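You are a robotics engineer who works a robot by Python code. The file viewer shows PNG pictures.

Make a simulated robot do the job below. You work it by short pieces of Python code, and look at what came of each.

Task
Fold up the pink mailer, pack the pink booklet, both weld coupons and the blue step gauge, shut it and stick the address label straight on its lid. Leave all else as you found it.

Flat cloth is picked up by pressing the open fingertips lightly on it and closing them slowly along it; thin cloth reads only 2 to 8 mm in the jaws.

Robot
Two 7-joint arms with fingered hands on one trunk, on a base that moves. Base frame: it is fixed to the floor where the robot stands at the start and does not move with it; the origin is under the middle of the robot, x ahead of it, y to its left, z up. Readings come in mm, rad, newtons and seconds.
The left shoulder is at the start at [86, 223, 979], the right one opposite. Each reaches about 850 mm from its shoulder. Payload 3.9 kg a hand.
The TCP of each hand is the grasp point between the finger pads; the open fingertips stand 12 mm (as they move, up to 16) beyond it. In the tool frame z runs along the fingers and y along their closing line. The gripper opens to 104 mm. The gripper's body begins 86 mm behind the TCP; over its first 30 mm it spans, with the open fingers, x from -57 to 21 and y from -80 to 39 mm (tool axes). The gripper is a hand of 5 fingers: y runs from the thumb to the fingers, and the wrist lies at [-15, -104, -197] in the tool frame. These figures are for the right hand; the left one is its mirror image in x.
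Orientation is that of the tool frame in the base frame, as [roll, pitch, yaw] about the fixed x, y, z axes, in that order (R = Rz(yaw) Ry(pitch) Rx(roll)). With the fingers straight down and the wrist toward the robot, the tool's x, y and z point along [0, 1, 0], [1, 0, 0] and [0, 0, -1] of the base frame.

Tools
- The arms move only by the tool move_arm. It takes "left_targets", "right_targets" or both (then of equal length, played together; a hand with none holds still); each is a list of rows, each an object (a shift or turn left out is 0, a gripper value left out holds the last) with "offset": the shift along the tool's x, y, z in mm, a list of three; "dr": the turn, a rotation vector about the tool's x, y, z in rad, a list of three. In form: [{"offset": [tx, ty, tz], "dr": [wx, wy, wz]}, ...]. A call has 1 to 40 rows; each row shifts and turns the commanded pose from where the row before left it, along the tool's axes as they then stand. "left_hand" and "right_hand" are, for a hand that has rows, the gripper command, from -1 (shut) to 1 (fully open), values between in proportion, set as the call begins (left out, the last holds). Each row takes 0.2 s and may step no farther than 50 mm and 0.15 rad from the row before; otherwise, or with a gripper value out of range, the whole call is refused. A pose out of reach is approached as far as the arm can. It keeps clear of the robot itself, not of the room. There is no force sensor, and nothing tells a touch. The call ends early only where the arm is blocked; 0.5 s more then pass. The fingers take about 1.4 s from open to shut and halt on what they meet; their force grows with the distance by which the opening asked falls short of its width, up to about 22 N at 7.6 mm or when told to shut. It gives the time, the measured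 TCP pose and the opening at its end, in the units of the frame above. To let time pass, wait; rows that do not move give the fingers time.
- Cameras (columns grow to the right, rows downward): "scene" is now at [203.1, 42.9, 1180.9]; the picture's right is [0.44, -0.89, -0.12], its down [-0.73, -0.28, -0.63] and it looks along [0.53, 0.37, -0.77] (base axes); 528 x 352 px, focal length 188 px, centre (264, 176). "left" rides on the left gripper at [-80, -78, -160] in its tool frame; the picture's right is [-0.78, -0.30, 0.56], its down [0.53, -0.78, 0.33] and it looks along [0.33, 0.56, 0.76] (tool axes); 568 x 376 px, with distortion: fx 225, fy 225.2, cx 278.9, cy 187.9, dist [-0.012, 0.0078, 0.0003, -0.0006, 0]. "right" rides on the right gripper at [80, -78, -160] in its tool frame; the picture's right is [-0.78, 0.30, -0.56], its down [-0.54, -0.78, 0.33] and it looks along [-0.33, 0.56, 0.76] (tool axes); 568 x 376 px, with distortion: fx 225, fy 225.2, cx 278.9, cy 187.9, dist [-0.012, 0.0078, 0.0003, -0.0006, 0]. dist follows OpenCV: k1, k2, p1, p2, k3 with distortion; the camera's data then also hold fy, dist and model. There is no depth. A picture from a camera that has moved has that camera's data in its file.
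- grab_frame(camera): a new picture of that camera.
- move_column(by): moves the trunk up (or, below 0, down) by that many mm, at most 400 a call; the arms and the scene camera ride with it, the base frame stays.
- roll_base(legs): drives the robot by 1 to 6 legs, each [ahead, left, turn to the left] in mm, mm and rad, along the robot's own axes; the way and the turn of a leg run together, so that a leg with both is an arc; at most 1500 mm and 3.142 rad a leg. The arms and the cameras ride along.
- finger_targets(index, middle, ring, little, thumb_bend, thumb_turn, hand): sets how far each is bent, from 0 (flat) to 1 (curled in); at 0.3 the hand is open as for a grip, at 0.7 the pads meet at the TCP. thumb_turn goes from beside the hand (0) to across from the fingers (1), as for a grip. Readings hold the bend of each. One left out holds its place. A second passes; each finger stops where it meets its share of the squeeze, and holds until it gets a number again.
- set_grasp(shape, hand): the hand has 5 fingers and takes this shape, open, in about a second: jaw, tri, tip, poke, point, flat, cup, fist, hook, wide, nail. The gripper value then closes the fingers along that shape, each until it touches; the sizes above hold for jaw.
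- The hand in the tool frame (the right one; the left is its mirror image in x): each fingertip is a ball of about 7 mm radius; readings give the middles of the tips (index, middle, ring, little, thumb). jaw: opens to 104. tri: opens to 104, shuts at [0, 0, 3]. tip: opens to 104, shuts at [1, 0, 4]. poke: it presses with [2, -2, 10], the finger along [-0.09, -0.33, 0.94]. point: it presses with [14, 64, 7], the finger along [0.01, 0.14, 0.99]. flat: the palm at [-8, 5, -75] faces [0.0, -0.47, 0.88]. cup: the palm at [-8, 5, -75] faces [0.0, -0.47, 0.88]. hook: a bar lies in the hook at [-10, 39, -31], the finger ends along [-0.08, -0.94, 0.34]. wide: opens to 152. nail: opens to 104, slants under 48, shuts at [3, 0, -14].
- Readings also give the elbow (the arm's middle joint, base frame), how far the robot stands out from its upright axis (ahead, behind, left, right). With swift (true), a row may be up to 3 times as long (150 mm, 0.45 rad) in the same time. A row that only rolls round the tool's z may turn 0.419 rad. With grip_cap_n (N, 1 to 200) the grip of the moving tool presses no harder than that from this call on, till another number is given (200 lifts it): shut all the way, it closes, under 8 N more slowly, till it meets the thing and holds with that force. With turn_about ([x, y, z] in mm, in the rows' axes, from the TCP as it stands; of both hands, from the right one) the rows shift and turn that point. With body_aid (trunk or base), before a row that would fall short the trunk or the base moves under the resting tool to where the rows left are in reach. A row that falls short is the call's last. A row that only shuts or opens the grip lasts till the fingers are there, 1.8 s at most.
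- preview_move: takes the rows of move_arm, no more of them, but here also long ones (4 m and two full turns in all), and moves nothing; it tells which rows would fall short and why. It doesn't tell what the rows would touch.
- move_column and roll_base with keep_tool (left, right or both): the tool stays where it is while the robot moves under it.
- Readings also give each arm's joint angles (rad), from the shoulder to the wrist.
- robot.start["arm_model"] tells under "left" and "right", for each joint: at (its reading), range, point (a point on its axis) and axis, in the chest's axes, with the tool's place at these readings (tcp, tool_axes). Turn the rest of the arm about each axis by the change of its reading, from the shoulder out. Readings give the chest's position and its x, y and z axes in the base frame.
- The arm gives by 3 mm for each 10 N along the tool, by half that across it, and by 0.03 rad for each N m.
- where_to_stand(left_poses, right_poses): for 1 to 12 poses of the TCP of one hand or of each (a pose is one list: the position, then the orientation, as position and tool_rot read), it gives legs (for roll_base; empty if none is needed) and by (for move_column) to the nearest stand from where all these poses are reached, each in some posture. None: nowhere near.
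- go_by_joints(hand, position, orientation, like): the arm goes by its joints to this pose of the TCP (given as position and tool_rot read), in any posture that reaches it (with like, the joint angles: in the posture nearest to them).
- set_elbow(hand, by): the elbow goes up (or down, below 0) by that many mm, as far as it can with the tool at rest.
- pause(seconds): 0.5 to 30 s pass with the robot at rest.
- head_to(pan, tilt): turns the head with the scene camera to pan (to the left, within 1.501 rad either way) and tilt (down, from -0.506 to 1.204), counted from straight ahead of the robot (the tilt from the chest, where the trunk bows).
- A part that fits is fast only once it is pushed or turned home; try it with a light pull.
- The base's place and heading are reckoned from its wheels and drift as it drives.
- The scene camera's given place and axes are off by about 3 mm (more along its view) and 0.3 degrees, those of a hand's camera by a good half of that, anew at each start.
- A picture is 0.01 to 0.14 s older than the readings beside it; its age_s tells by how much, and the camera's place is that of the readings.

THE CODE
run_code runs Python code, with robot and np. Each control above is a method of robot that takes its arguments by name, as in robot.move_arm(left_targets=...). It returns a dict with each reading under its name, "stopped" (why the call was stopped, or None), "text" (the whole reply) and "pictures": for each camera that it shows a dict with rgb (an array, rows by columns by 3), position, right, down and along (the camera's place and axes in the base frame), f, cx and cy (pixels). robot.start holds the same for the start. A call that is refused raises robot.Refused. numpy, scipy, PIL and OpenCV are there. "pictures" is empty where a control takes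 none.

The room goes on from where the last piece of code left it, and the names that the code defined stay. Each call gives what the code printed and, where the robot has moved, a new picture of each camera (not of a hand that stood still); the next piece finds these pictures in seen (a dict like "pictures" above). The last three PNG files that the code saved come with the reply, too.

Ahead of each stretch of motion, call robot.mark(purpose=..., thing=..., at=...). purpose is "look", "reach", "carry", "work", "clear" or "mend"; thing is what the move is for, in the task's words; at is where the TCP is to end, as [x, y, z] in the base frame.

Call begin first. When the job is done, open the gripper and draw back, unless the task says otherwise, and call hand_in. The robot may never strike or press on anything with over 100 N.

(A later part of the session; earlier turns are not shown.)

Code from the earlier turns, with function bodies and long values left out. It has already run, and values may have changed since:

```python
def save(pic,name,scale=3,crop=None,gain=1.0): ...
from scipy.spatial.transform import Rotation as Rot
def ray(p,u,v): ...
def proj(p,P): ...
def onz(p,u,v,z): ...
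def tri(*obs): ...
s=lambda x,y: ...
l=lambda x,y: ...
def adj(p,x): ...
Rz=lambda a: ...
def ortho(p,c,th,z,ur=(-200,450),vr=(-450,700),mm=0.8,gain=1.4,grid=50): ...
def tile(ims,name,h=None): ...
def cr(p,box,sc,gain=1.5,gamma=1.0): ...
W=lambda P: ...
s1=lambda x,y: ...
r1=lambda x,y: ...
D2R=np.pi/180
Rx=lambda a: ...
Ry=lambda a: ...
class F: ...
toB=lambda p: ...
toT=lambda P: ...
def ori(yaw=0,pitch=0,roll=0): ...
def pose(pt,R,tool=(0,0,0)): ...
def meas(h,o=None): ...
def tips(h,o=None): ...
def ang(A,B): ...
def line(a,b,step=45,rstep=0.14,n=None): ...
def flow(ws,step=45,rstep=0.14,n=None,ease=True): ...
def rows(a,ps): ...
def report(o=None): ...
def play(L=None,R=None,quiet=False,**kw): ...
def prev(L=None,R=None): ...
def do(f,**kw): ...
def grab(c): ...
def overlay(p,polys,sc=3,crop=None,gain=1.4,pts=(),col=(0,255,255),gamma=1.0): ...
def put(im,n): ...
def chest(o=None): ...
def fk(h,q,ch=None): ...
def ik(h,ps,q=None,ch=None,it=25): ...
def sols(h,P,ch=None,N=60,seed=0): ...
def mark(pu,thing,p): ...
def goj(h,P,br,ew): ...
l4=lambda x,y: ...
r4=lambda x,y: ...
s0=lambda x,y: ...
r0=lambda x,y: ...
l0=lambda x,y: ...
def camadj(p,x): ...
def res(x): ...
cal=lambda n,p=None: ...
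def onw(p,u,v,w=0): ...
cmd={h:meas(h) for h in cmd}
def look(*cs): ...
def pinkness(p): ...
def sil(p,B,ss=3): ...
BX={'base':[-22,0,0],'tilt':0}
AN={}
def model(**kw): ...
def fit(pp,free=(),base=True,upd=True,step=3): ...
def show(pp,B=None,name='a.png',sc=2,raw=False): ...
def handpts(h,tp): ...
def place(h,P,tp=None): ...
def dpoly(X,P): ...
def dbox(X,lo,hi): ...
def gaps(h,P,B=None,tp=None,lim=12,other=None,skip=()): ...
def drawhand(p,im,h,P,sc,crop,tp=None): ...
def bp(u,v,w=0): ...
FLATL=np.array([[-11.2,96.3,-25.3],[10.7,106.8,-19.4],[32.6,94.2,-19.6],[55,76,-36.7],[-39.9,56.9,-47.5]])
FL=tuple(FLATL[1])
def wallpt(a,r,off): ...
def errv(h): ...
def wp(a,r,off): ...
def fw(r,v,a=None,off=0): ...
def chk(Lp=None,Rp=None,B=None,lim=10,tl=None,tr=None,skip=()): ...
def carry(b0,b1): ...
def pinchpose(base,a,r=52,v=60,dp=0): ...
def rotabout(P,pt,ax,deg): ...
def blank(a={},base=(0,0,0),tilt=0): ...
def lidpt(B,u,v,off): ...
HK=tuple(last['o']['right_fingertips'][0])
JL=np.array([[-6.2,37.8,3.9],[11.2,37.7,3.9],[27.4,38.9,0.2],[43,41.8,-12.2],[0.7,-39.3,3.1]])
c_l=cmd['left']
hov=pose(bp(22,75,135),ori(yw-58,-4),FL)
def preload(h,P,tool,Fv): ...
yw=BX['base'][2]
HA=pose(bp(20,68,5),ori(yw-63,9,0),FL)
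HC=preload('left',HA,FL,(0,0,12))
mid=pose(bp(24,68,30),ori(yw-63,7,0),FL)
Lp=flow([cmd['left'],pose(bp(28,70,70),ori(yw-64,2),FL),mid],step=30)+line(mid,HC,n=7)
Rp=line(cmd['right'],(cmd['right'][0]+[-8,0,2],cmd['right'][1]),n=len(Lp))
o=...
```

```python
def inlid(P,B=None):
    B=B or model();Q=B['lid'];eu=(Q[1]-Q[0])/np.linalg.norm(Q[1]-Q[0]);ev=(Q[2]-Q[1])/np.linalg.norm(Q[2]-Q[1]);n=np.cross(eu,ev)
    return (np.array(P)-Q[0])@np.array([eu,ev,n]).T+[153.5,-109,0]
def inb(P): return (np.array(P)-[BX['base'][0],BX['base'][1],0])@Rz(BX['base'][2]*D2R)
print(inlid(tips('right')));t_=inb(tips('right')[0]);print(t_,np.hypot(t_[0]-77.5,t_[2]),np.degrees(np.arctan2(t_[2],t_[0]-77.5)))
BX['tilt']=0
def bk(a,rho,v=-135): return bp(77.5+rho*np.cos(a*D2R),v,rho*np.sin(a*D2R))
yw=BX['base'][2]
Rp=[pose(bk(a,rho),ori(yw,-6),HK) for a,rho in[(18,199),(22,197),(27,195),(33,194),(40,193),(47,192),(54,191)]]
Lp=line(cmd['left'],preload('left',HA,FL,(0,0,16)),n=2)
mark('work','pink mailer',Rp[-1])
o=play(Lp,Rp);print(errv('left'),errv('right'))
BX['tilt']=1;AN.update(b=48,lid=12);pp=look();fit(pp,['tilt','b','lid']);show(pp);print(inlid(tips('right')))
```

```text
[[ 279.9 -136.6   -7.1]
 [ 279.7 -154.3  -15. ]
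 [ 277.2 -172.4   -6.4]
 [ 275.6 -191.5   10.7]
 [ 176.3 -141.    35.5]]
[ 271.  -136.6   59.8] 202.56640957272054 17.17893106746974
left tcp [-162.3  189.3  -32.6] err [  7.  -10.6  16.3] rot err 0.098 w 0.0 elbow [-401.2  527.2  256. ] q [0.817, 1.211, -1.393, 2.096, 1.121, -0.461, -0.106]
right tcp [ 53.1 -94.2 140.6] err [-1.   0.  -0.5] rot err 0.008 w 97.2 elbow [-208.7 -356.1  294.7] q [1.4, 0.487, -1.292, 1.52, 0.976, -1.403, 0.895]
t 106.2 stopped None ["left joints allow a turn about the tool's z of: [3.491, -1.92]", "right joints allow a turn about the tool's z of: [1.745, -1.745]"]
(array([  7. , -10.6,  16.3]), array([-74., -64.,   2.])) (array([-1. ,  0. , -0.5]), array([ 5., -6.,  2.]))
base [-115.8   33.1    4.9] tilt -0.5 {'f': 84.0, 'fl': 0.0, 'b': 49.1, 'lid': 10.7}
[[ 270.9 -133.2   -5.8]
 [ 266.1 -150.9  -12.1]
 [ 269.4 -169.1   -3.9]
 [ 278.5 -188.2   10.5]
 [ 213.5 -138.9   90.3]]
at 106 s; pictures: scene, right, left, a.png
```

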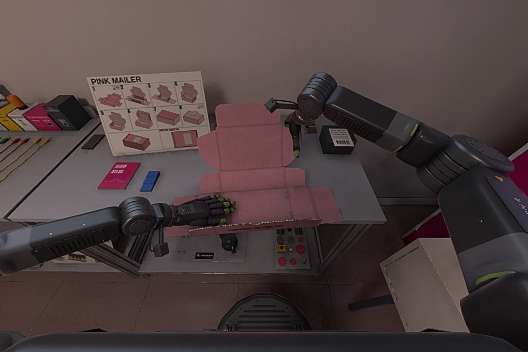

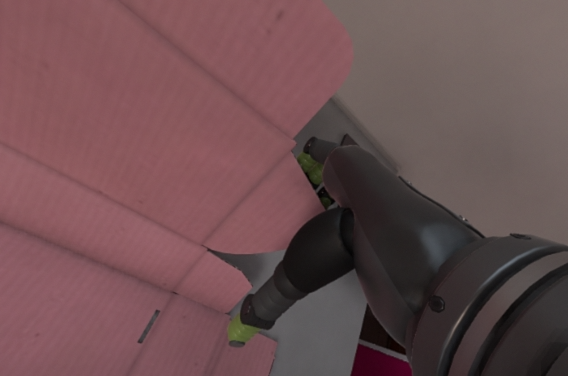

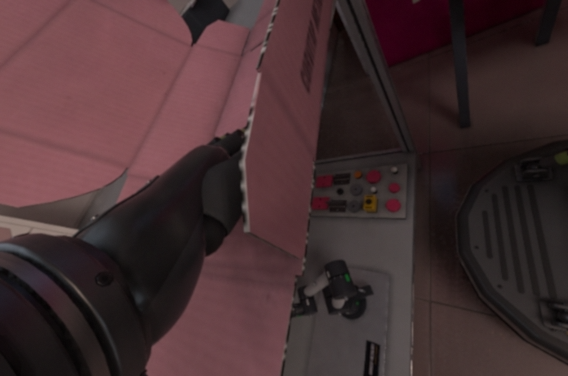

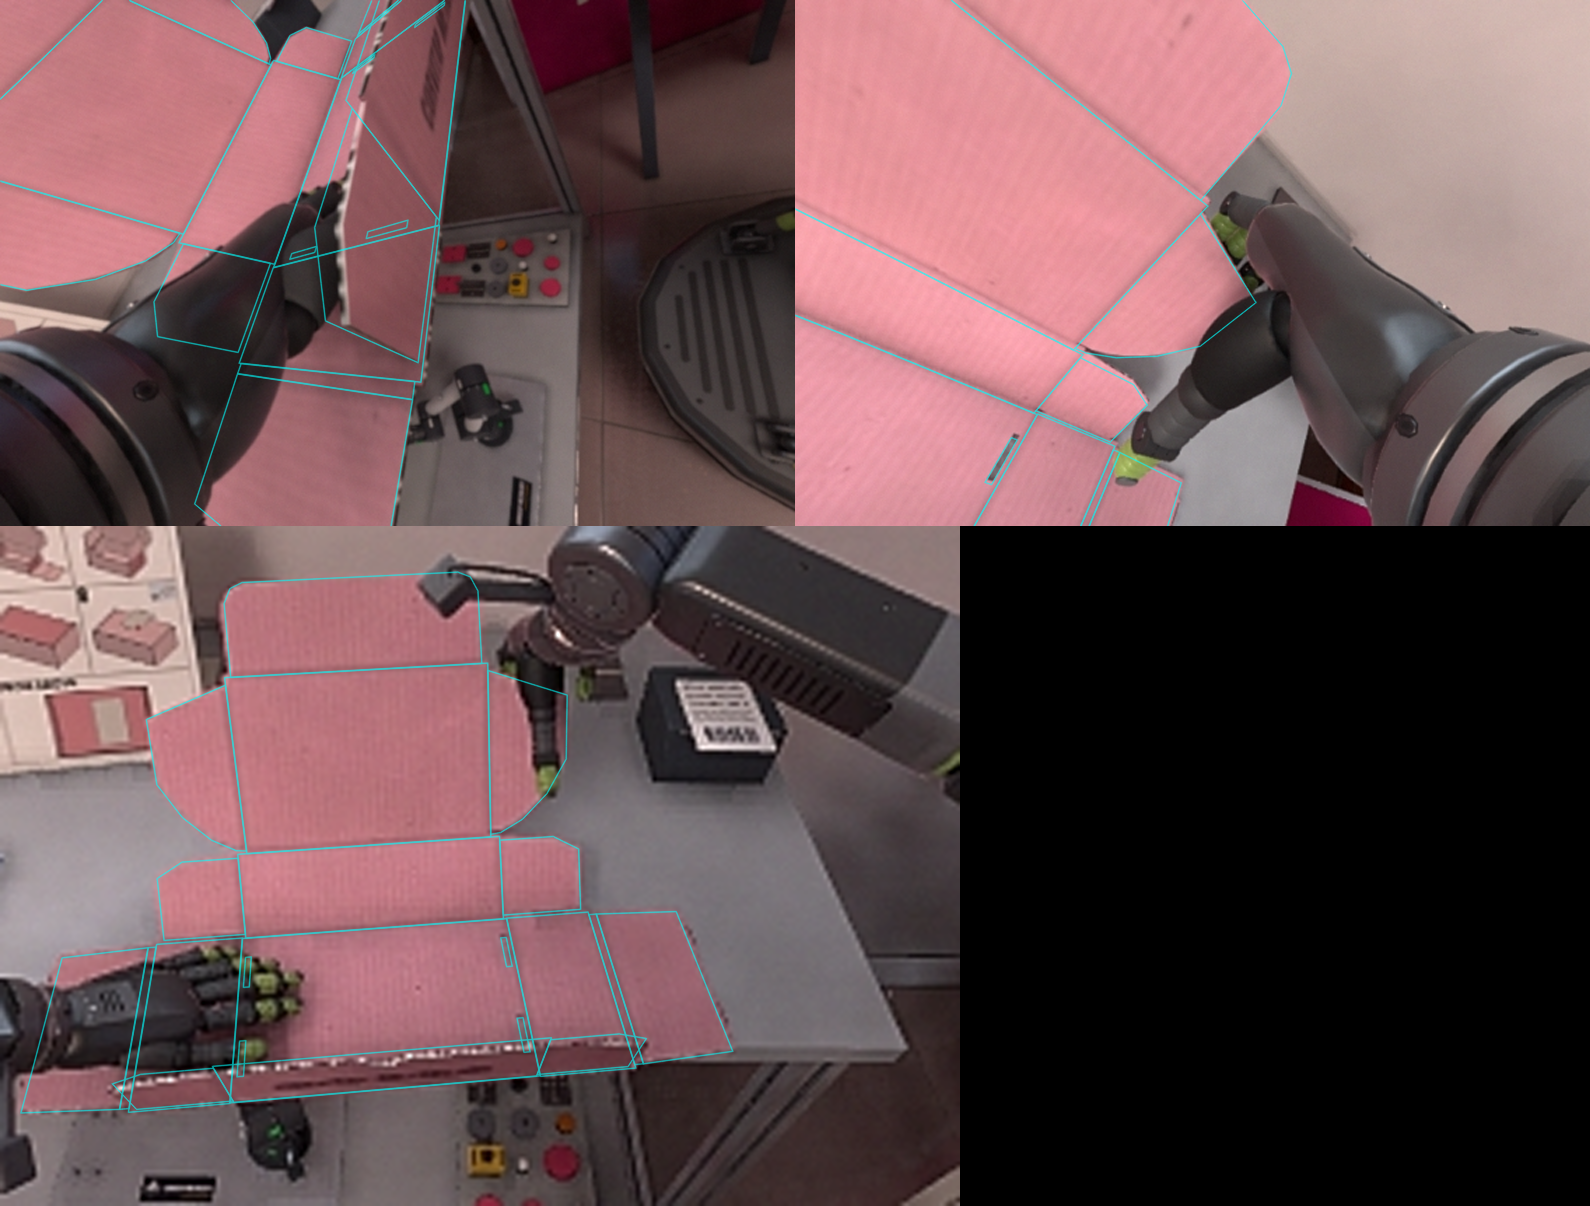

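```python
BX['tilt']=0;yw=BX['base'][2]
seq=[(62,191,-6),(71,190,-7),(80,190,-8),(89,189,-9),(98,189,-11),(106,188,-13),(113,188,-15),(118,188,-16)]
Rp=[pose(bk(a,rho,-137),ori(yw,p_),HK) for a,rho,p_ in seq]
Re=[pose(bk(a,rho,-137),ori(yw,p_),HK) for a,rho,p_ in[(126,187,-18),(135,186,-20)]]
chk(Rp=Rp+Re,B=[model(b=a-4,lid=11) for a in[x[0] for x in seq]+[126,135]],lim=6);o=prev(R=Rp+Re)
if 'short' not in o['text']:
    mark('work','pink mailer',Rp[-1])
    o=play(R=Rp);print(errv('left'),errv('right'))
    AN.update(b=113,lid=11);pp=look();fit(pp,['b','lid']);show(pp);print(inlid(tips('right')))
    for b_ in(125,130,135): print(b_,gaps('left',meas('left'),model(b=b_),lim=12,skip=('floor','table','oL')))
```

```text
0 ['R:wR-r3 0']
1 ['R:wR-r3 -0']
2 ['R:wR-r3 -0']
3 ['R:wR-r3 -1']
4 ['R:wR-r3 -1']
5 ['R:wR-r3 -1']
6 ['R:wR-m3 -1']
7 ['R:wR-m3 -2']
8 ['R:wR-m3 -3']
9 ['R:wR-m3 -5']
every row is in reach
right fingertips at the last pose, as now bent (base frame): [[390.0, -15.0, 1011.0], [399.0, -31.0, 1005.0], [403.0, -49.0, 1012.0], [408.0, -68.0, 1029.0], [296.0, -67.0, 1040.0]]
left tcp [-164.2  189.6  -31.1] err [  5.1 -10.3  17.8] rot err 0.099 w 0.0 elbow [-403.9  528.4  258.1] q [0.815, 1.215, -1.395, 2.096, 1.122, -0.457, -0.11]
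right tcp [-151.5 -118.   158.5] err [-0.7 -3.1 -0.3] rot err 0.006 w 95.9 elbow [-253.8 -423.9  295.6] q [1.365, 0.731, -1.213, 2.21, 1.203, -1.74, 1.279]
t 109.1 stopped None ["right joints allow a turn about the tool's z of: [2.269, -3.84]"]
(array([  5.1, -10.3,  17.8]), array([-75., -65.,   2.])) (array([-0.7, -3.1, -0.3]), array([ 5., -2.,  1.]))
base [-119.    32.6    3.4] tilt 0 {'f': 84.0, 'fl': 0.0, 'b': 112.2, 'lid': 12.1}
[[ 262.4 -140.    -9.6]
 [ 254.3 -157.5   -6.8]
 [ 262.9 -175.7   -8.2]
 [ 279.  -194.9  -13.6]
 [ 340.1 -147.7   70.4]]
125 ['b-l3 12', 'efL-t1 -2', 'ebL-l1 5']
130 ['b-l3 9', 'efL-t1 -2', 'ebL-l1 -1', 'wL-palm 8']
135 ['b-l3 7', 'efL-t1 -2', 'ebL-l1 -7', 'wL-palm -2']
at 109 s; pictures: scene, right, a.png
```

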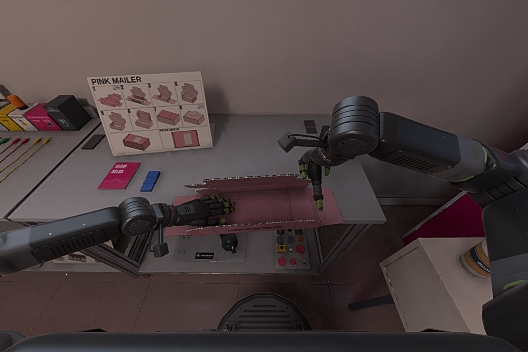

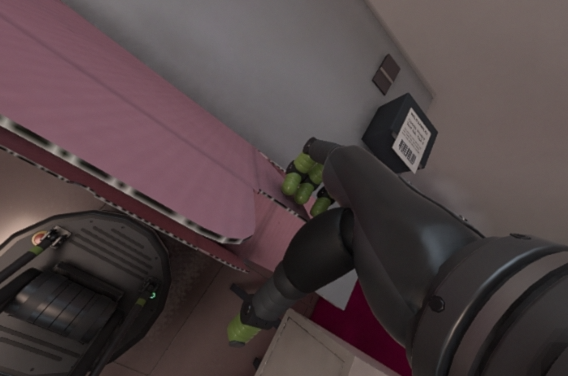

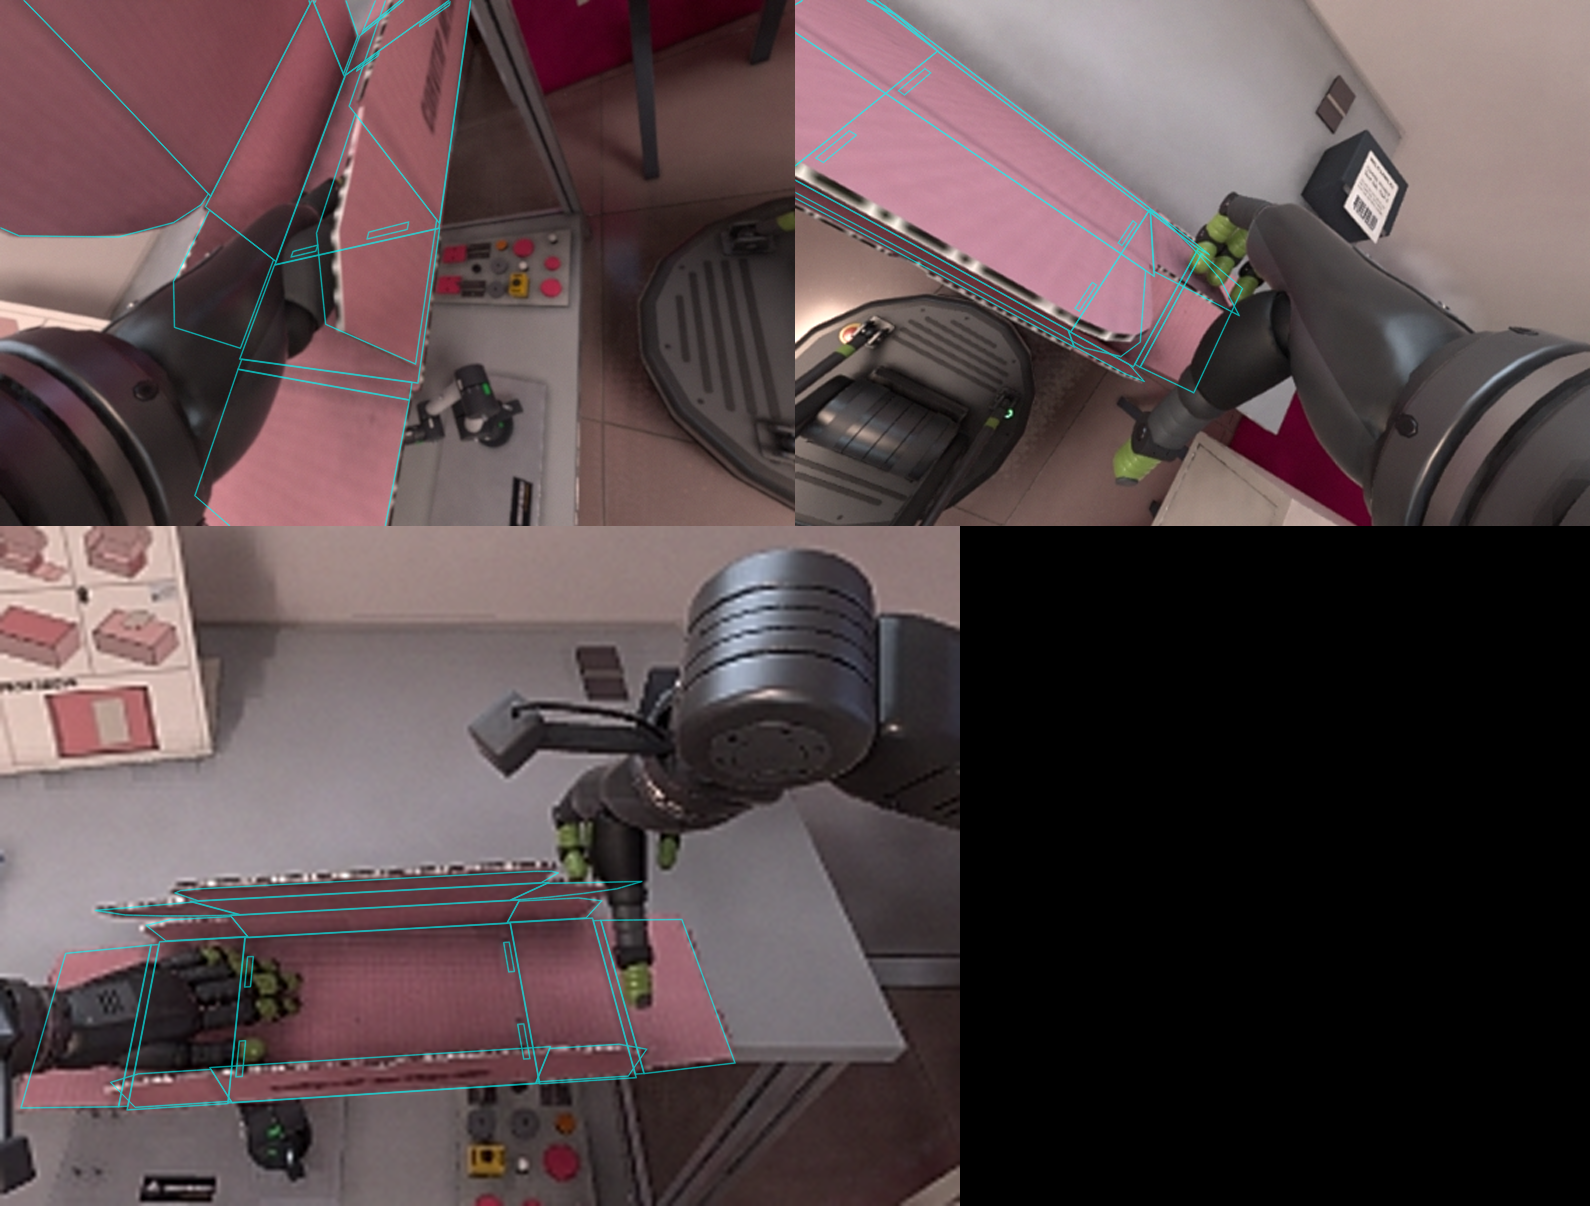

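```python
yw=BX['base'][2]
Rp=[pose(bk(a,rho,-138),ori(yw,p_),HK) for a,rho,p_ in[(126,188,-18),(133,187,-20),(137.5,187,-21),(137.5,187,-21)]]
mark('work','pink mailer',Rp[-1])
o=play(R=Rp);AN.update(b=131,lid=12);pp=look();fit(pp,['b','lid']);show(pp,name='b.png')
Rp=[pose(bk(a,rho,-138),ori(yw,p_),HK) for a,rho,p_ in[(131,187,-20),(120,188,-17),(108,189,-14),(96,190,-12),(85,192,-10),(76,196,-9)]]
mark('clear','pink mailer',Rp[-1])
o=play(R=Rp);AN.update(b=88,lid=1);pp=look();fit(pp,['b','lid']);show(pp)
```

```text
left tcp [-164.5  190.5  -32.8] err [ 4.8 -9.4 16.1] rot err 0.098 w 0.0 elbow [-403.5  524.2  255.8] q [0.815, 1.215, -1.393, 2.1, 1.119, -0.461, -0.106]
right tcp [-208.8 -120.   119.9] err [-1.1 -1.6 -2.5] rot err 0.008 w 95.6 elbow [-260.8 -429.5  278.2] q [1.292, 0.763, -1.265, 2.353, 1.204, -1.752, 1.431]
t 110.4 stopped None ["right joints allow a turn about the tool's z of: [2.269, -4.189]"]
base [-117.2   32.6    3.8] tilt 0 {'f': 84.0, 'fl': 0.0, 'b': 135.8, 'lid': 9.2}
left tcp [-164.5  190.6  -33.1] err [ 4.8 -9.3 15.8] rot err 0.098 w 96.0 elbow [-401.3  526.7  259.7] q [0.812, 1.211, -1.396, 2.091, 1.119, -0.456, -0.11]
right tcp [ -21.2 -110.4  178.6] err [-2.9 -4.1  0. ] rot err 0.008 w 95.6 elbow [-225.1 -391.5  310.1] q [1.422, 0.606, -1.232, 1.808, 1.063, -1.597, 1.037]
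t 112.8 stopped None ["right joints allow a turn about the tool's z of: [2.269, -2.443]"]
base [-117.8   33.8    3.8] tilt 0 {'f': 84.0, 'fl': 0.0, 'b': 88.6, 'lid': 3.0}
at 113 s; pictures: scene, right, left, b.png, a.png
```

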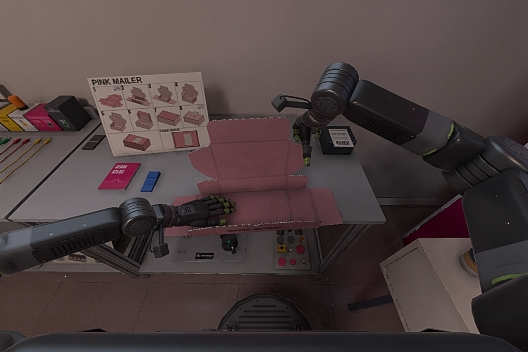

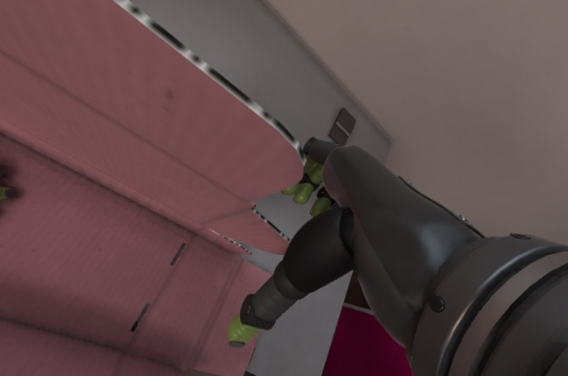

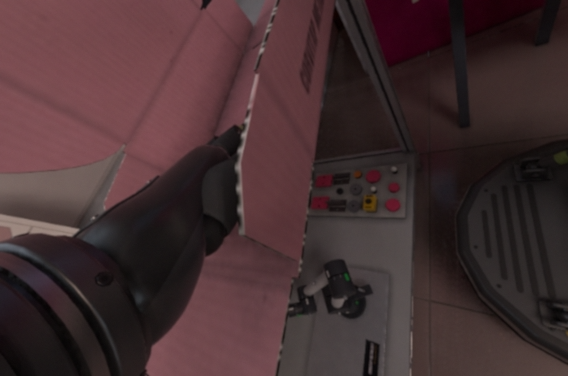

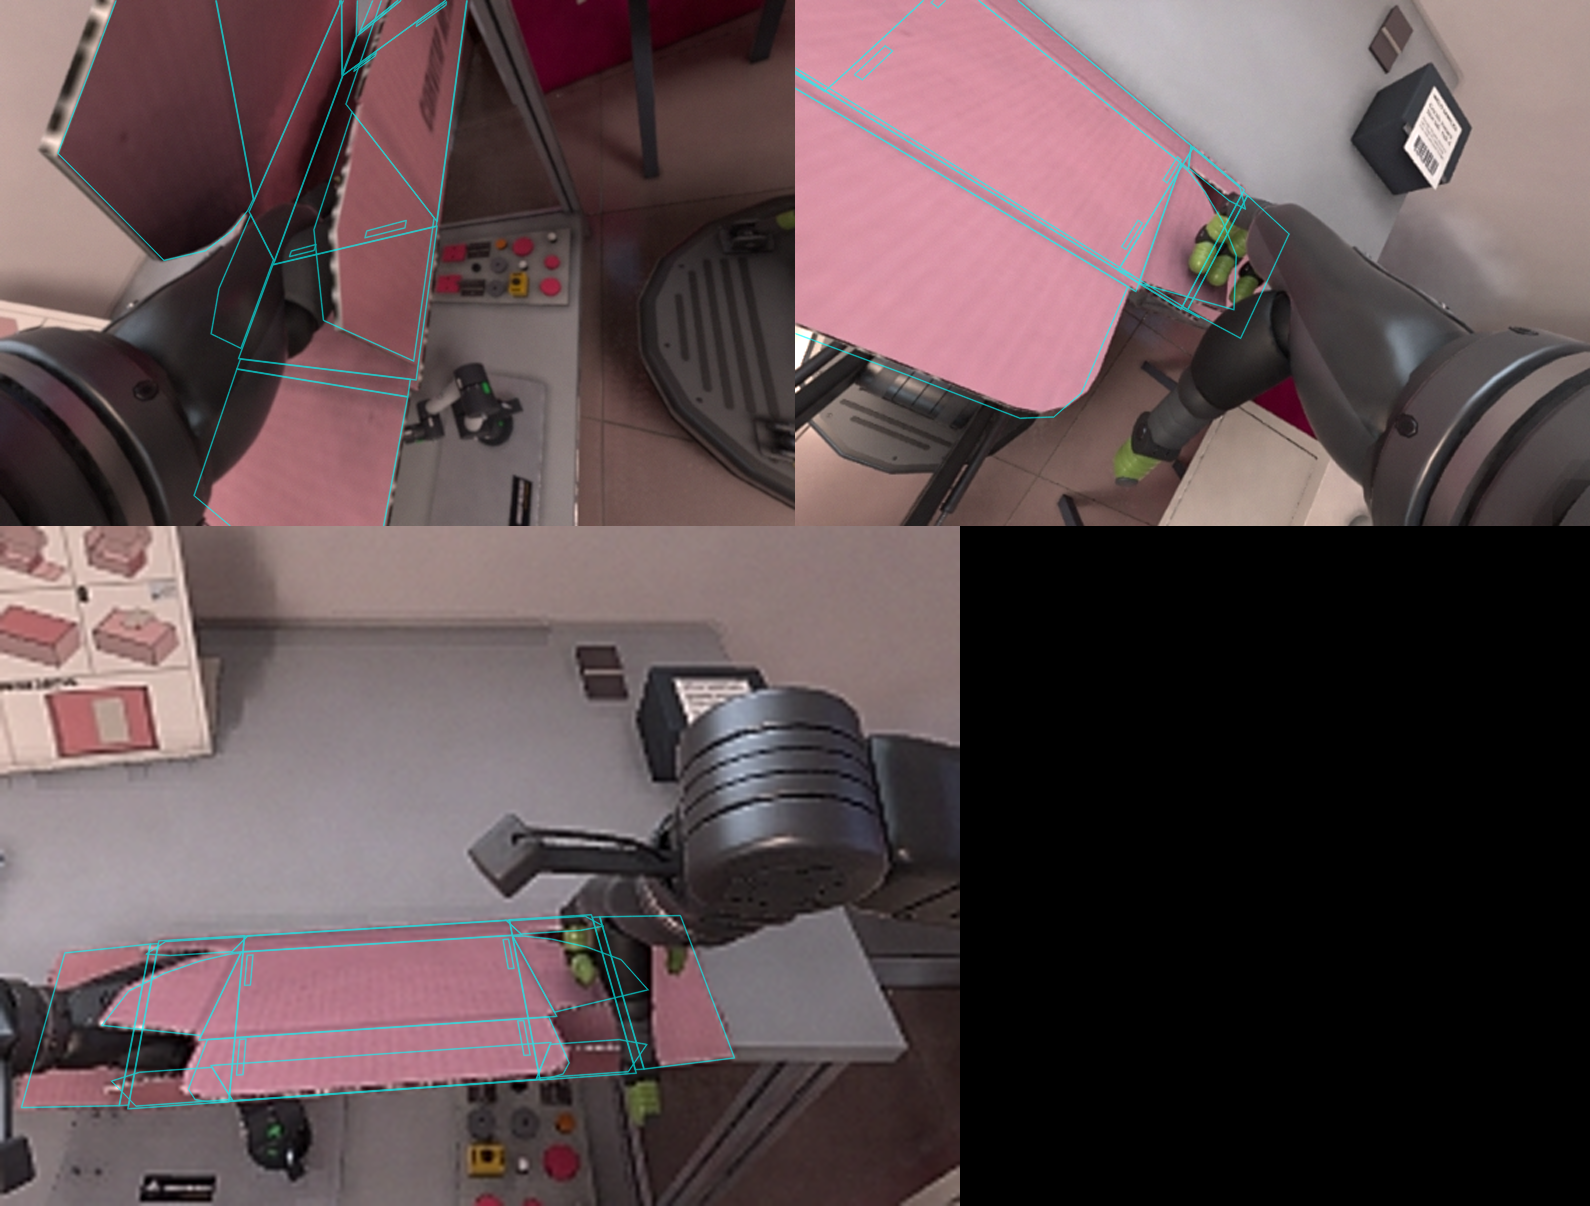

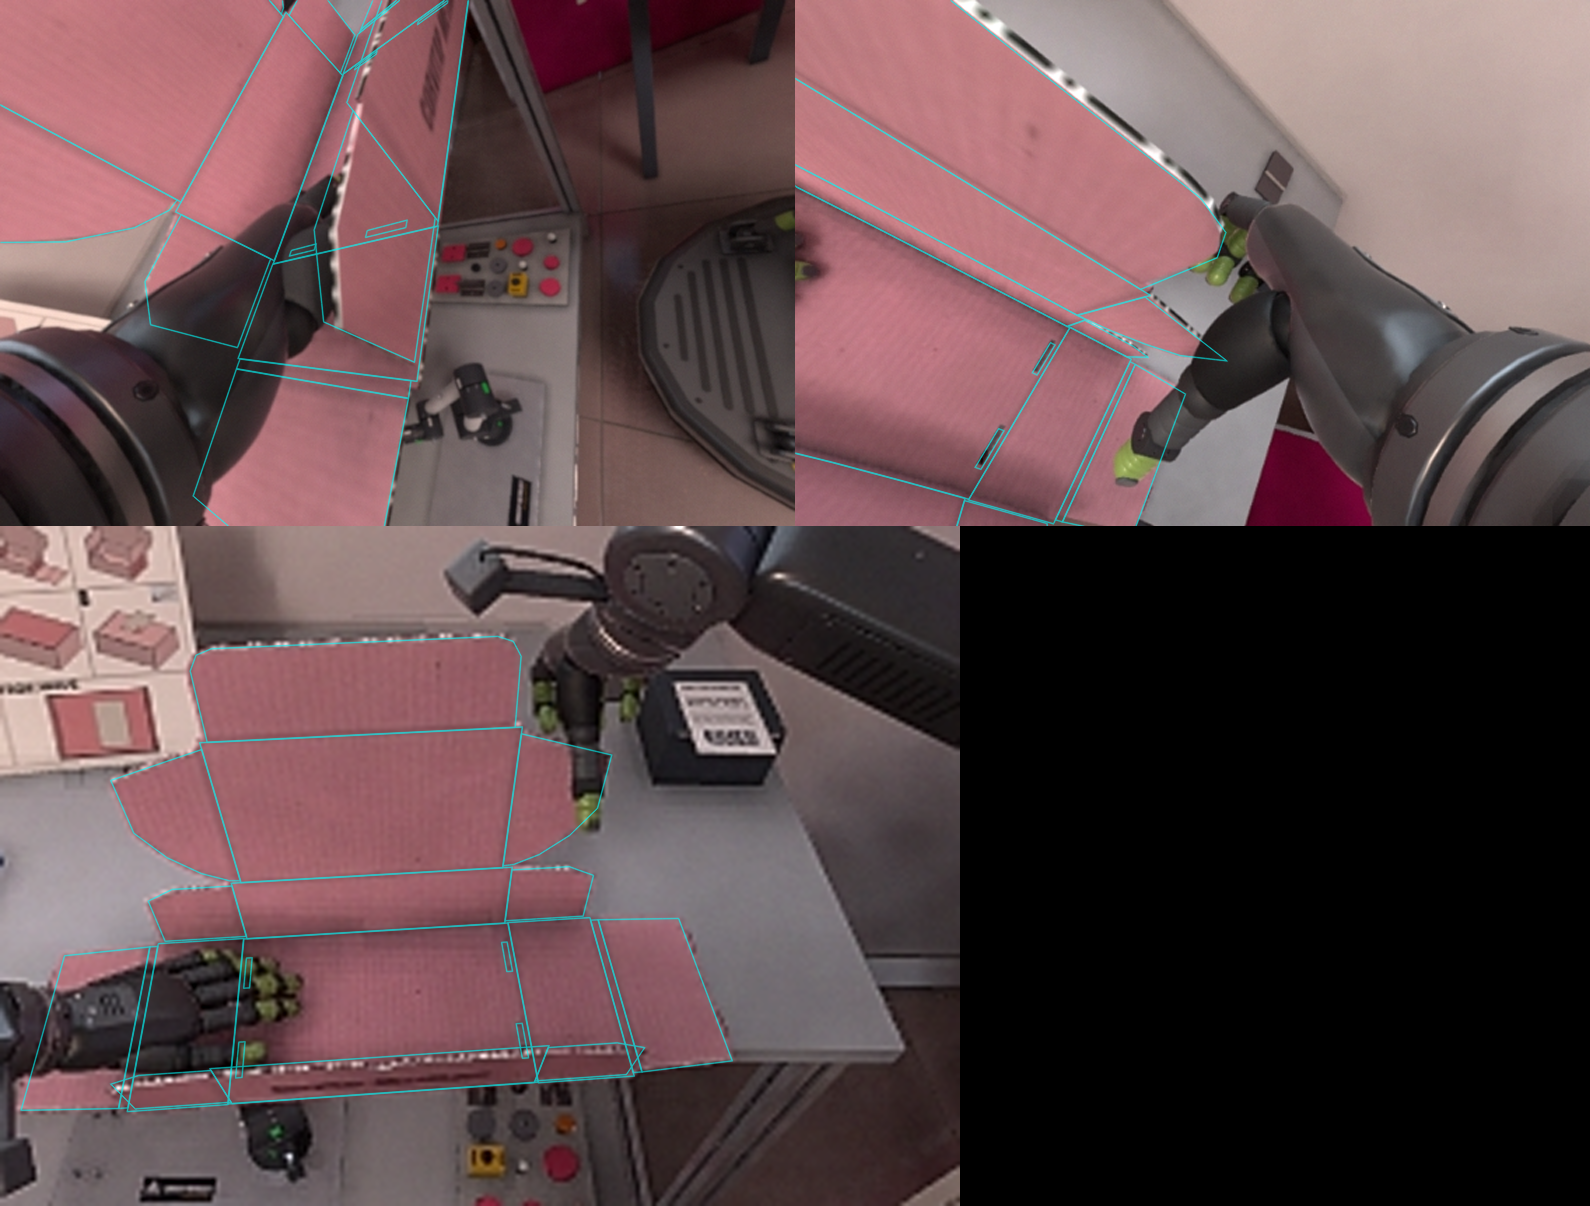

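```python
AN['f']=81;yw=BX['base'][2]
PT=(14,64,0)
c_r=cmd['right']
side=pose(bp(92,-262,120),ori(yw+45,8),PT)
Rp=flow([c_r,(c_r[0]+[5,-62,0],ori(yw+4,-6)),side],step=40)
chk(Rp=Rp,lim=12);o=prev(R=Rp)
if 'short' not in o['text']:
    mark('reach','pink mailer',pose(bp(92,-178,18),ori(yw+80,20),PT))
    o=play(R=Rp)
    o=do('set_grasp',shape='point',hand='right');print(o['right_fingertips'],o['right_bend'])
    pp=look();fit(pp,['b','lid']);show(pp)
```

```text
every row is in reach
right fingertips at the last pose, as now bent (base frame): [[565.0, -101.0, 1014.0], [583.0, -102.0, 1007.0], [598.0, -115.0, 1012.0], [612.0, -133.0, 1025.0], [533.0, -203.0, 987.0]]
left tcp [-165.6  190.4  -32.5] err [ 3.7 -9.5 16.4] rot err 0.094 w 0.4 elbow [-404.3  526.1  257.8] q [0.813, 1.215, -1.395, 2.096, 1.121, -0.459, -0.108]
right tcp [ -41.9 -280.   108. ] err [-2.3 -1.6 -3.1] rot err 0.011 w 96.0 elbow [-387.4 -518.   286.7] q [1.045, 1.216, -1.084, 1.782, 1.716, -0.853, -0.463]
t 115.2 stopped None ["right joints allow a turn about the tool's z of: [2.967, -2.793]"]
[[13.1, 65.6, -2.2], [-9.4, -7.7, -52.9], [-25.2, -11.3, -57.5], [-38.0, -10.2, -61.0], [19.6, 34.0, -27.4]] [0.26, 0.97, 0.96, 0.96, 0.98, 0.56]
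base [-117.2   33.3    3.9] tilt 0 {'f': 81.0, 'fl': 0.0, 'b': 90.2, 'lid': 1.8}
at 117 s; pictures: scene, right, a.png
```

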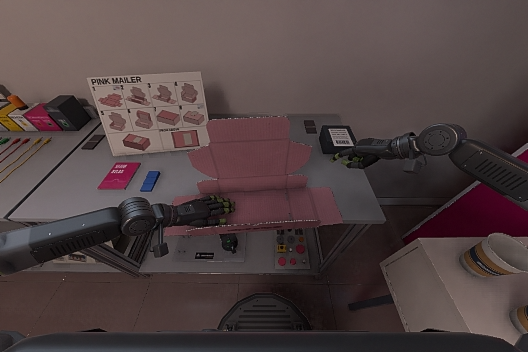

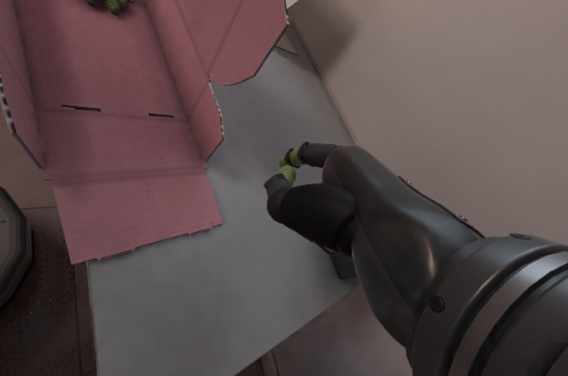

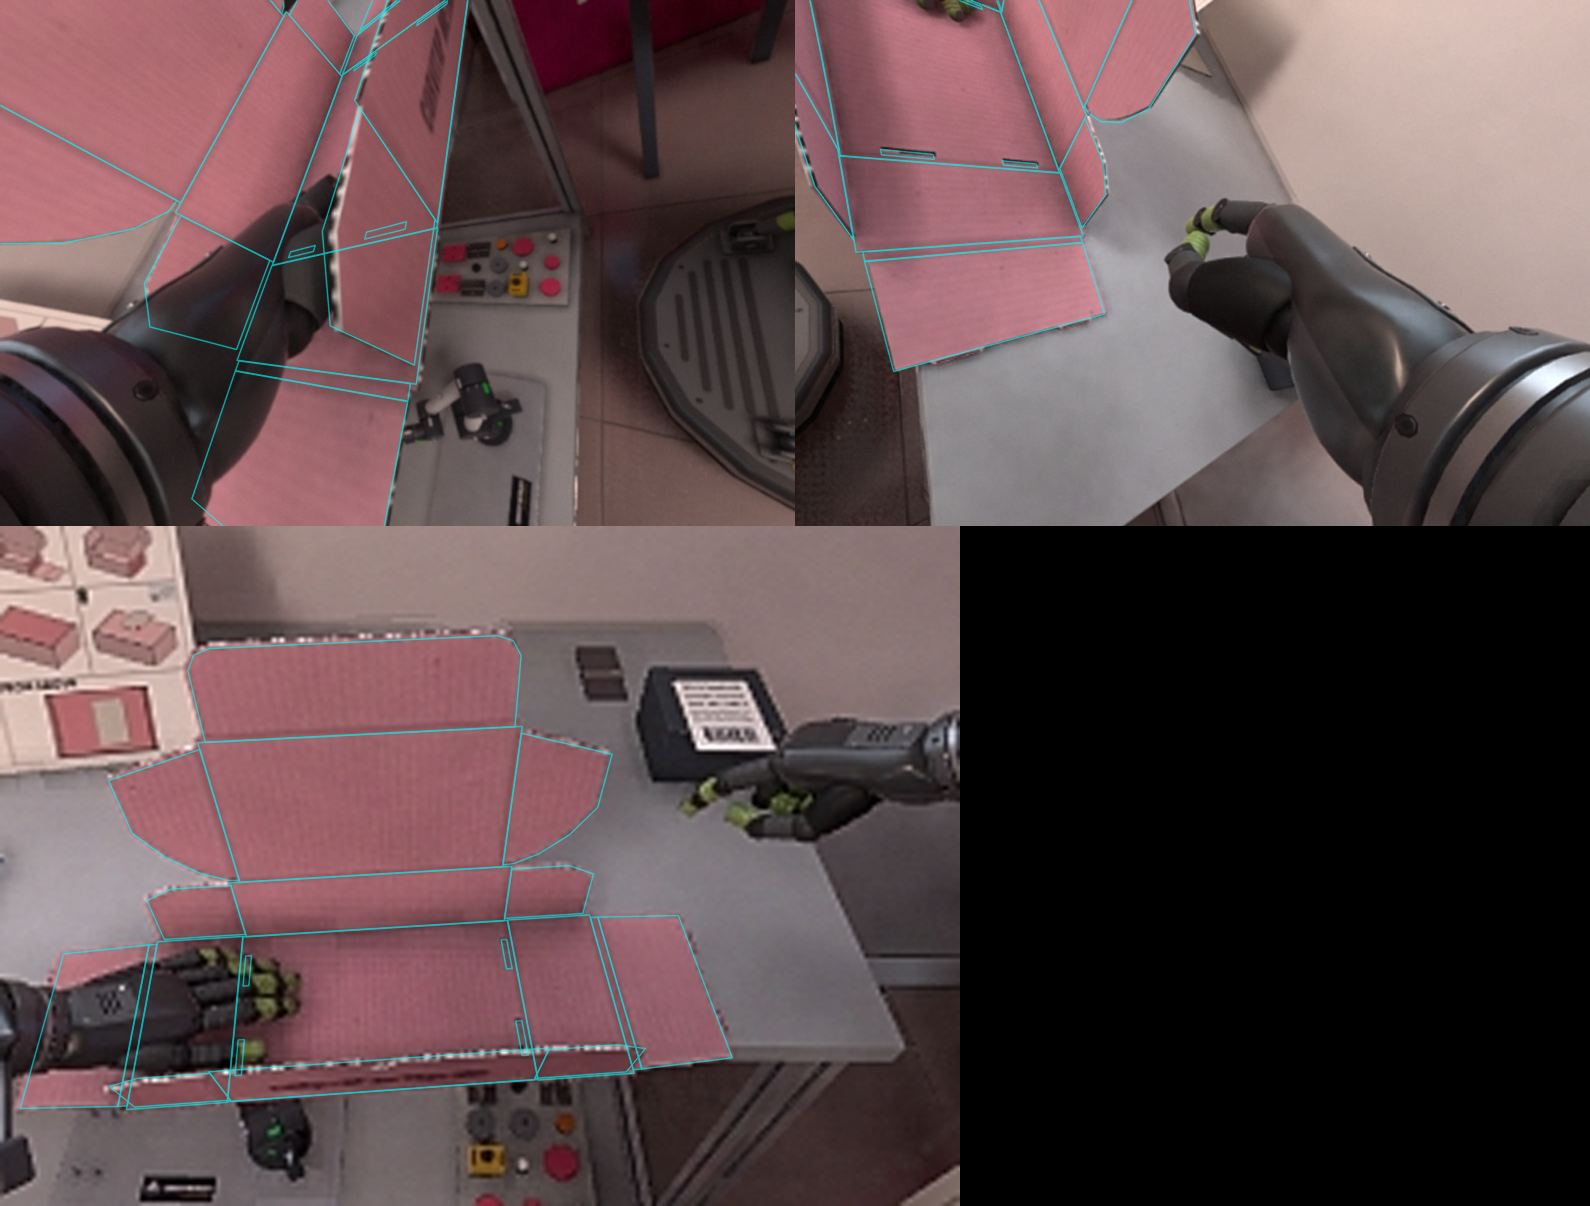

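```python
_hp=handpts
def handpts(h,tp):
    S,N=_hp(h,tp);m=np.array([1,1,1.]) if h=='right' else np.array([-1,1,1.]);b=np.array(tp,float)[4]*m;a=np.array([5,-38,-125.]);d=np.linalg.norm(b-a)
    if d<128 and b[1]>20 and b[0]<30:
        k=np.array([n[0]!='t' for n in N]);S,N=list(S[k]),list(N[k]);ip=b+[-1,-24,3];mc=np.array([14,-22,-60.])
        for p_,q_,r0,r1,n in((a,mc,19,14,'t1'),(mc,ip,12,10,'t2'),(ip,b,9,7.5,'t3')):
            for t in np.linspace(0,1,7): S.append(np.r_[(p_+(q_-p_)*t)*m,r0+(r1-r0)*t]);N.append(n)
    return np.array(S),np.array(N)
PT=(13.1,65.6,-2.2)
def earpt(fb,s_,th,r,off=9.5,w=20):
    th*=D2R;u0=77.5 if fb>0 else -77.5-w/np.tan(AN['f']*D2R)
    return bp(u0+fb*(-r*np.sin(th)+off*np.cos(th)),s_*(117+r*np.cos(th)+off*np.sin(th)),w)
yw=BX['base'][2]
ths=[0,10,22,35,48,61,74,87,100,111,121,129]
arc=[pose(earpt(1,-1,t,59 if t<60 else 57),ori(yw+82-20*t/130,16),PT) for t in ths]
app=flow([cmd['right'],pose(earpt(1,-1,0,105,22,50),ori(yw+72,14),PT),pose(earpt(1,-1,0,62,17),ori(yw+82,16),PT)],step=30)
chk(Rp=app+arc,B=[model()]*len(app)+[model(ebR=t) for t in ths],lim=7);o=prev(R=app+arc)
if 'short' not in o['text']:
    mark('reach','pink mailer',app[-1]);o=play(R=app,quiet=True)
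    mark('work','pink mailer',arc[-1]);o=play(R=arc);print(errv('right'))
    AN.update(ebR=125);pp=look();fit(pp,['b','lid']);show(pp)
```

```text
7 ['R:ebR-i2 1']
8 ['R:ebR-i2 2']
9 ['R:ebR-i3 3']
10 ['R:ebR-i3 3']
11 ['R:ebR-i3 3']
12 ['R:ebR-i3 3']
13 ['R:ebR-i3 3']
14 ['R:ebR-i3 3']
15 ['R:ebR-i3 2']
16 ['R:ebR-i3 2']
17 ['R:ebR-i3 2']
18 ['R:ebR-i3 2']
every row is in reach
right fingertips at the last pose, as now bent (base frame): [[438.0, 63.0, 901.0], [457.0, -23.0, 929.0], [473.0, -28.0, 933.0], [486.0, -29.0, 937.0], [431.0, 25.0, 917.0]]
left tcp [-164.1  190.1  -31.6] err [ 5.2 -9.8 17.3] rot err 0.099 w 0.2 elbow [-404.3  526.1  257.8] q [0.813, 1.215, -1.396, 2.094, 1.122, -0.454, -0.112]
right tcp [ -98.9 -116.6   -2.4] err [-1.5 -1.  -2.2] rot err 0.007 w 96.2 elbow [-354.2 -478.8  212.4] q [0.826, 0.972, -1.22, 1.88, 1.541, -0.559, -0.565]
t 121.9 stopped None ["right joints allow a turn about the tool's z of: [0.0, -2.967]"]
(array([-1.5, -1. , -2.2]), array([ 1., -4.,  6.]))
base [-118.1   35.     3.9] tilt 0 {'f': 81.0, 'fl': 0.0, 'b': 90.9, 'lid': -2.5, 'ebR': 125.0}
at 122 s; pictures: scene, right, left, a.png
```

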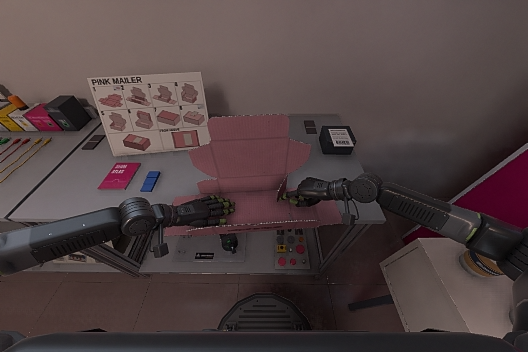

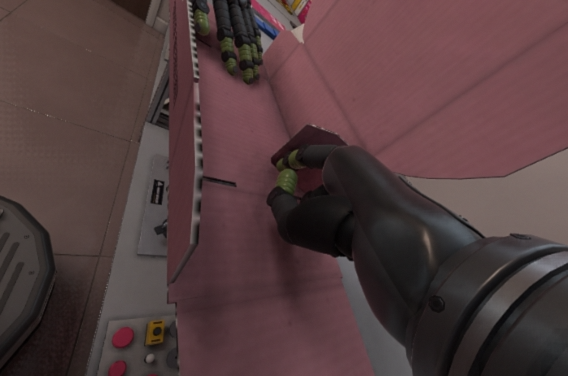

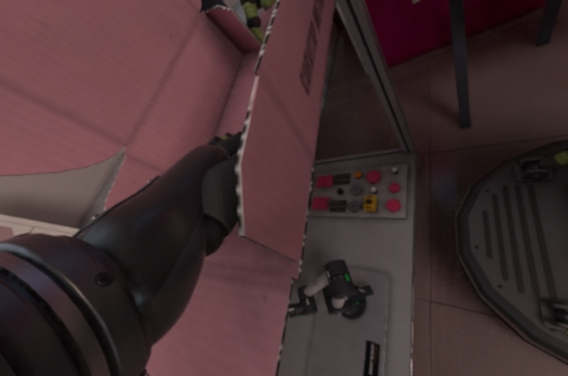

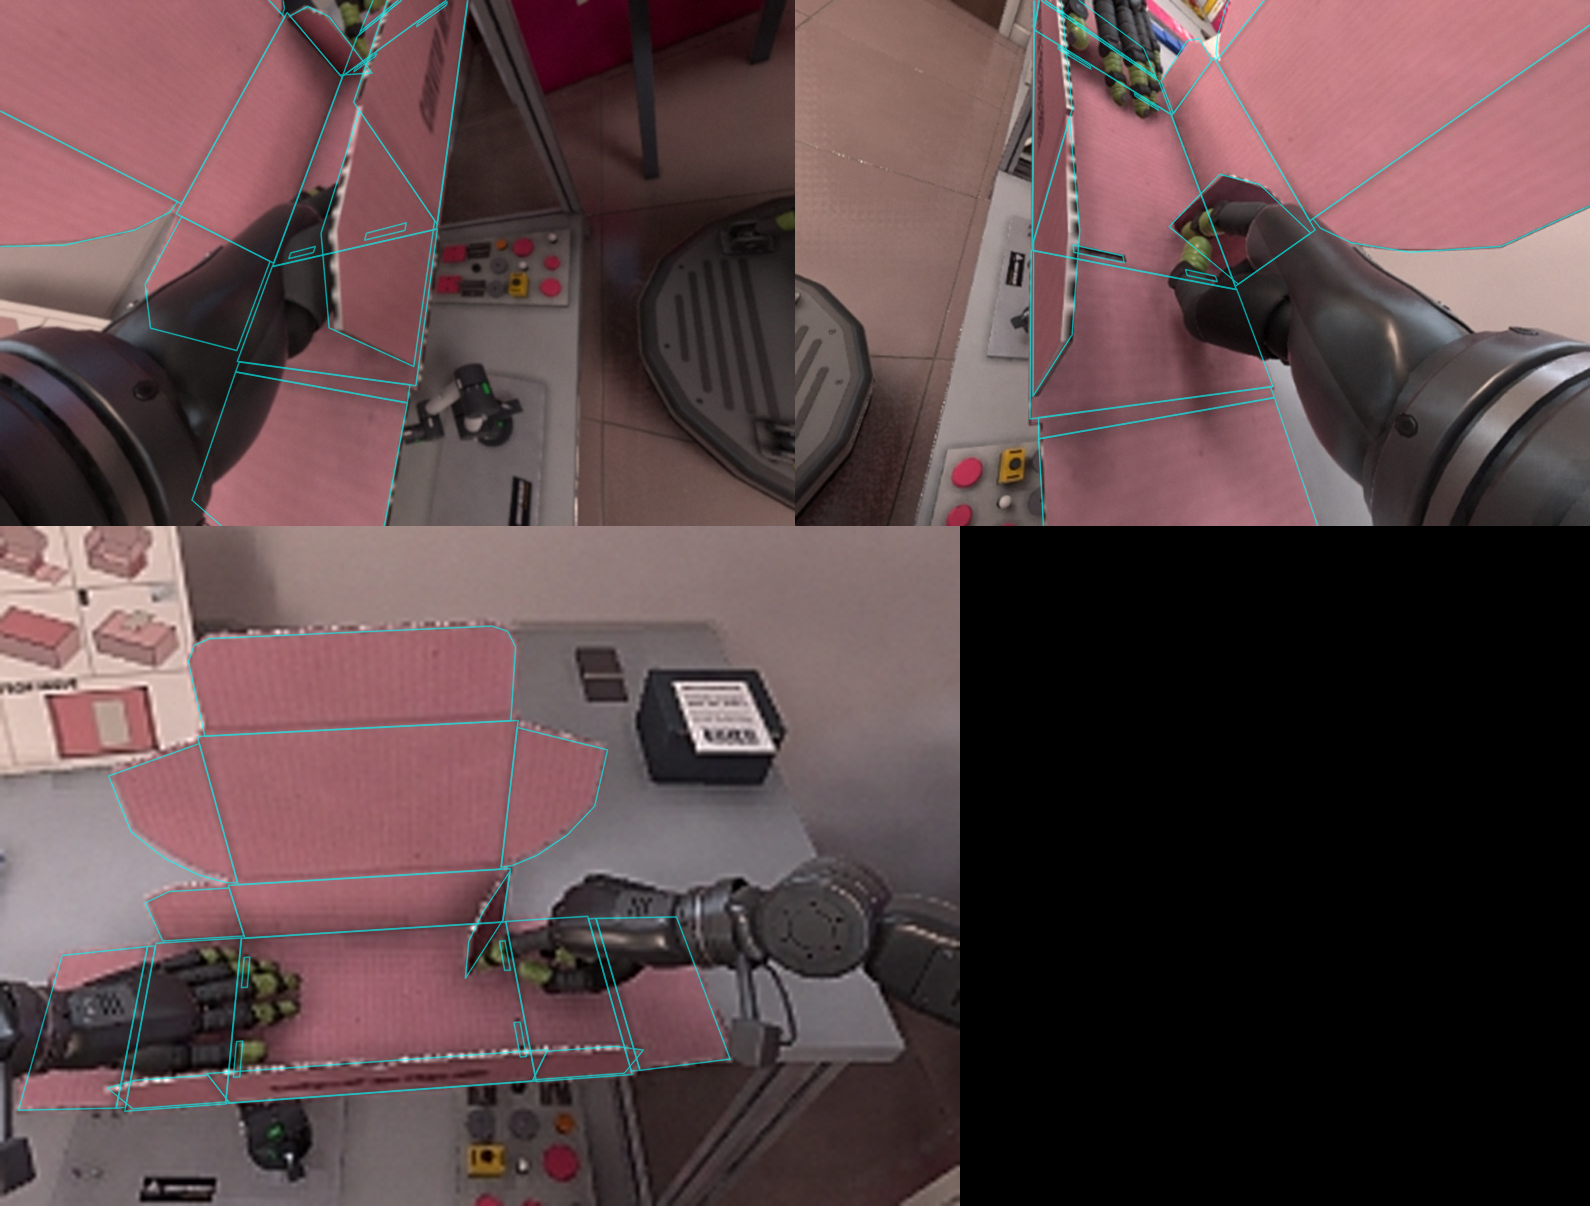

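```python
yw=BX['base'][2]
ths=[0,10,22,35,48,61,74,87,100,111,121,129]
arc=[pose(earpt(-1,-1,t,59 if t<60 else 57),ori(yw+52+18*t/130,16),PT) for t in ths]
app=flow([cmd['right'],pose(bp(18,-125,22),ori(yw+61,16),PT),pose(bp(-10,-180,24),ori(yw+58,16),PT),pose(bp(-62,-212,24),ori(yw+54,16),PT),pose(bp(-100,-204,22),ori(yw+52,16),PT),pose(earpt(-1,-1,0,62,18),ori(yw+52,16),PT)],step=28)
AN['ebR']=85
chk(Rp=app+arc,B=[model()]*len(app)+[model(efR=t) for t in ths],lim=7);o=prev(R=app+arc)
if 'short' not in o['text']:
    mark('reach','pink mailer',app[-1]);o=play(R=app)
    pp=look();fit(pp,['b','lid']);show(pp)
```

```text
0 ['R:ebR-i2 -7']
1 ['R:ebR-i3 -4']
11 ['R:efR-i3 4']
12 ['R:efR-i3 4']
13 ['R:efR-i3 4']
14 ['R:efR-i3 4']
15 ['R:efR-i3 4']
16 ['R:efR-i3 4']
17 ['R:efR-i3 4']
18 ['R:efR-i3 3']
19 ['R:efR-i3 3']
20 ['R:efR-i3 2']
21 ['R:efR-i3 2']
22 ['R:efR-i3 2']
every row is in reach
right fingertips at the last pose, as now bent (base frame): [[385.0, 37.0, 899.0], [415.0, -43.0, 934.0], [431.0, -47.0, 939.0], [443.0, -47.0, 943.0], [384.0, -1.0, 916.0]]
left tcp [-164.5  190.4  -32.1] err [ 4.8 -9.5 16.8] rot err 0.094 w 96.0 elbow [-403.8  525.4  253.6] q [0.815, 1.215, -1.395, 2.096, 1.121, -0.461, -0.106]
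right tcp [-228.8 -211.9   -3.3] err [-0.4 -2.4 -3.1] rot err 0.010 w 0.0 elbow [-477.3 -542.   305.3] q [0.487, 1.489, -1.206, 2.267, 1.361, -0.176, -0.41]
t 125.4 stopped None ["right joints allow a turn about the tool's z of: [0.0, 0.0]"]
base [-118.1   34.3    3.5] tilt 0 {'f': 81.0, 'fl': 0.0, 'b': 88.0, 'lid': 1.1, 'ebR': 85.0}
at 125 s; pictures: scene, right, left, a.png
```

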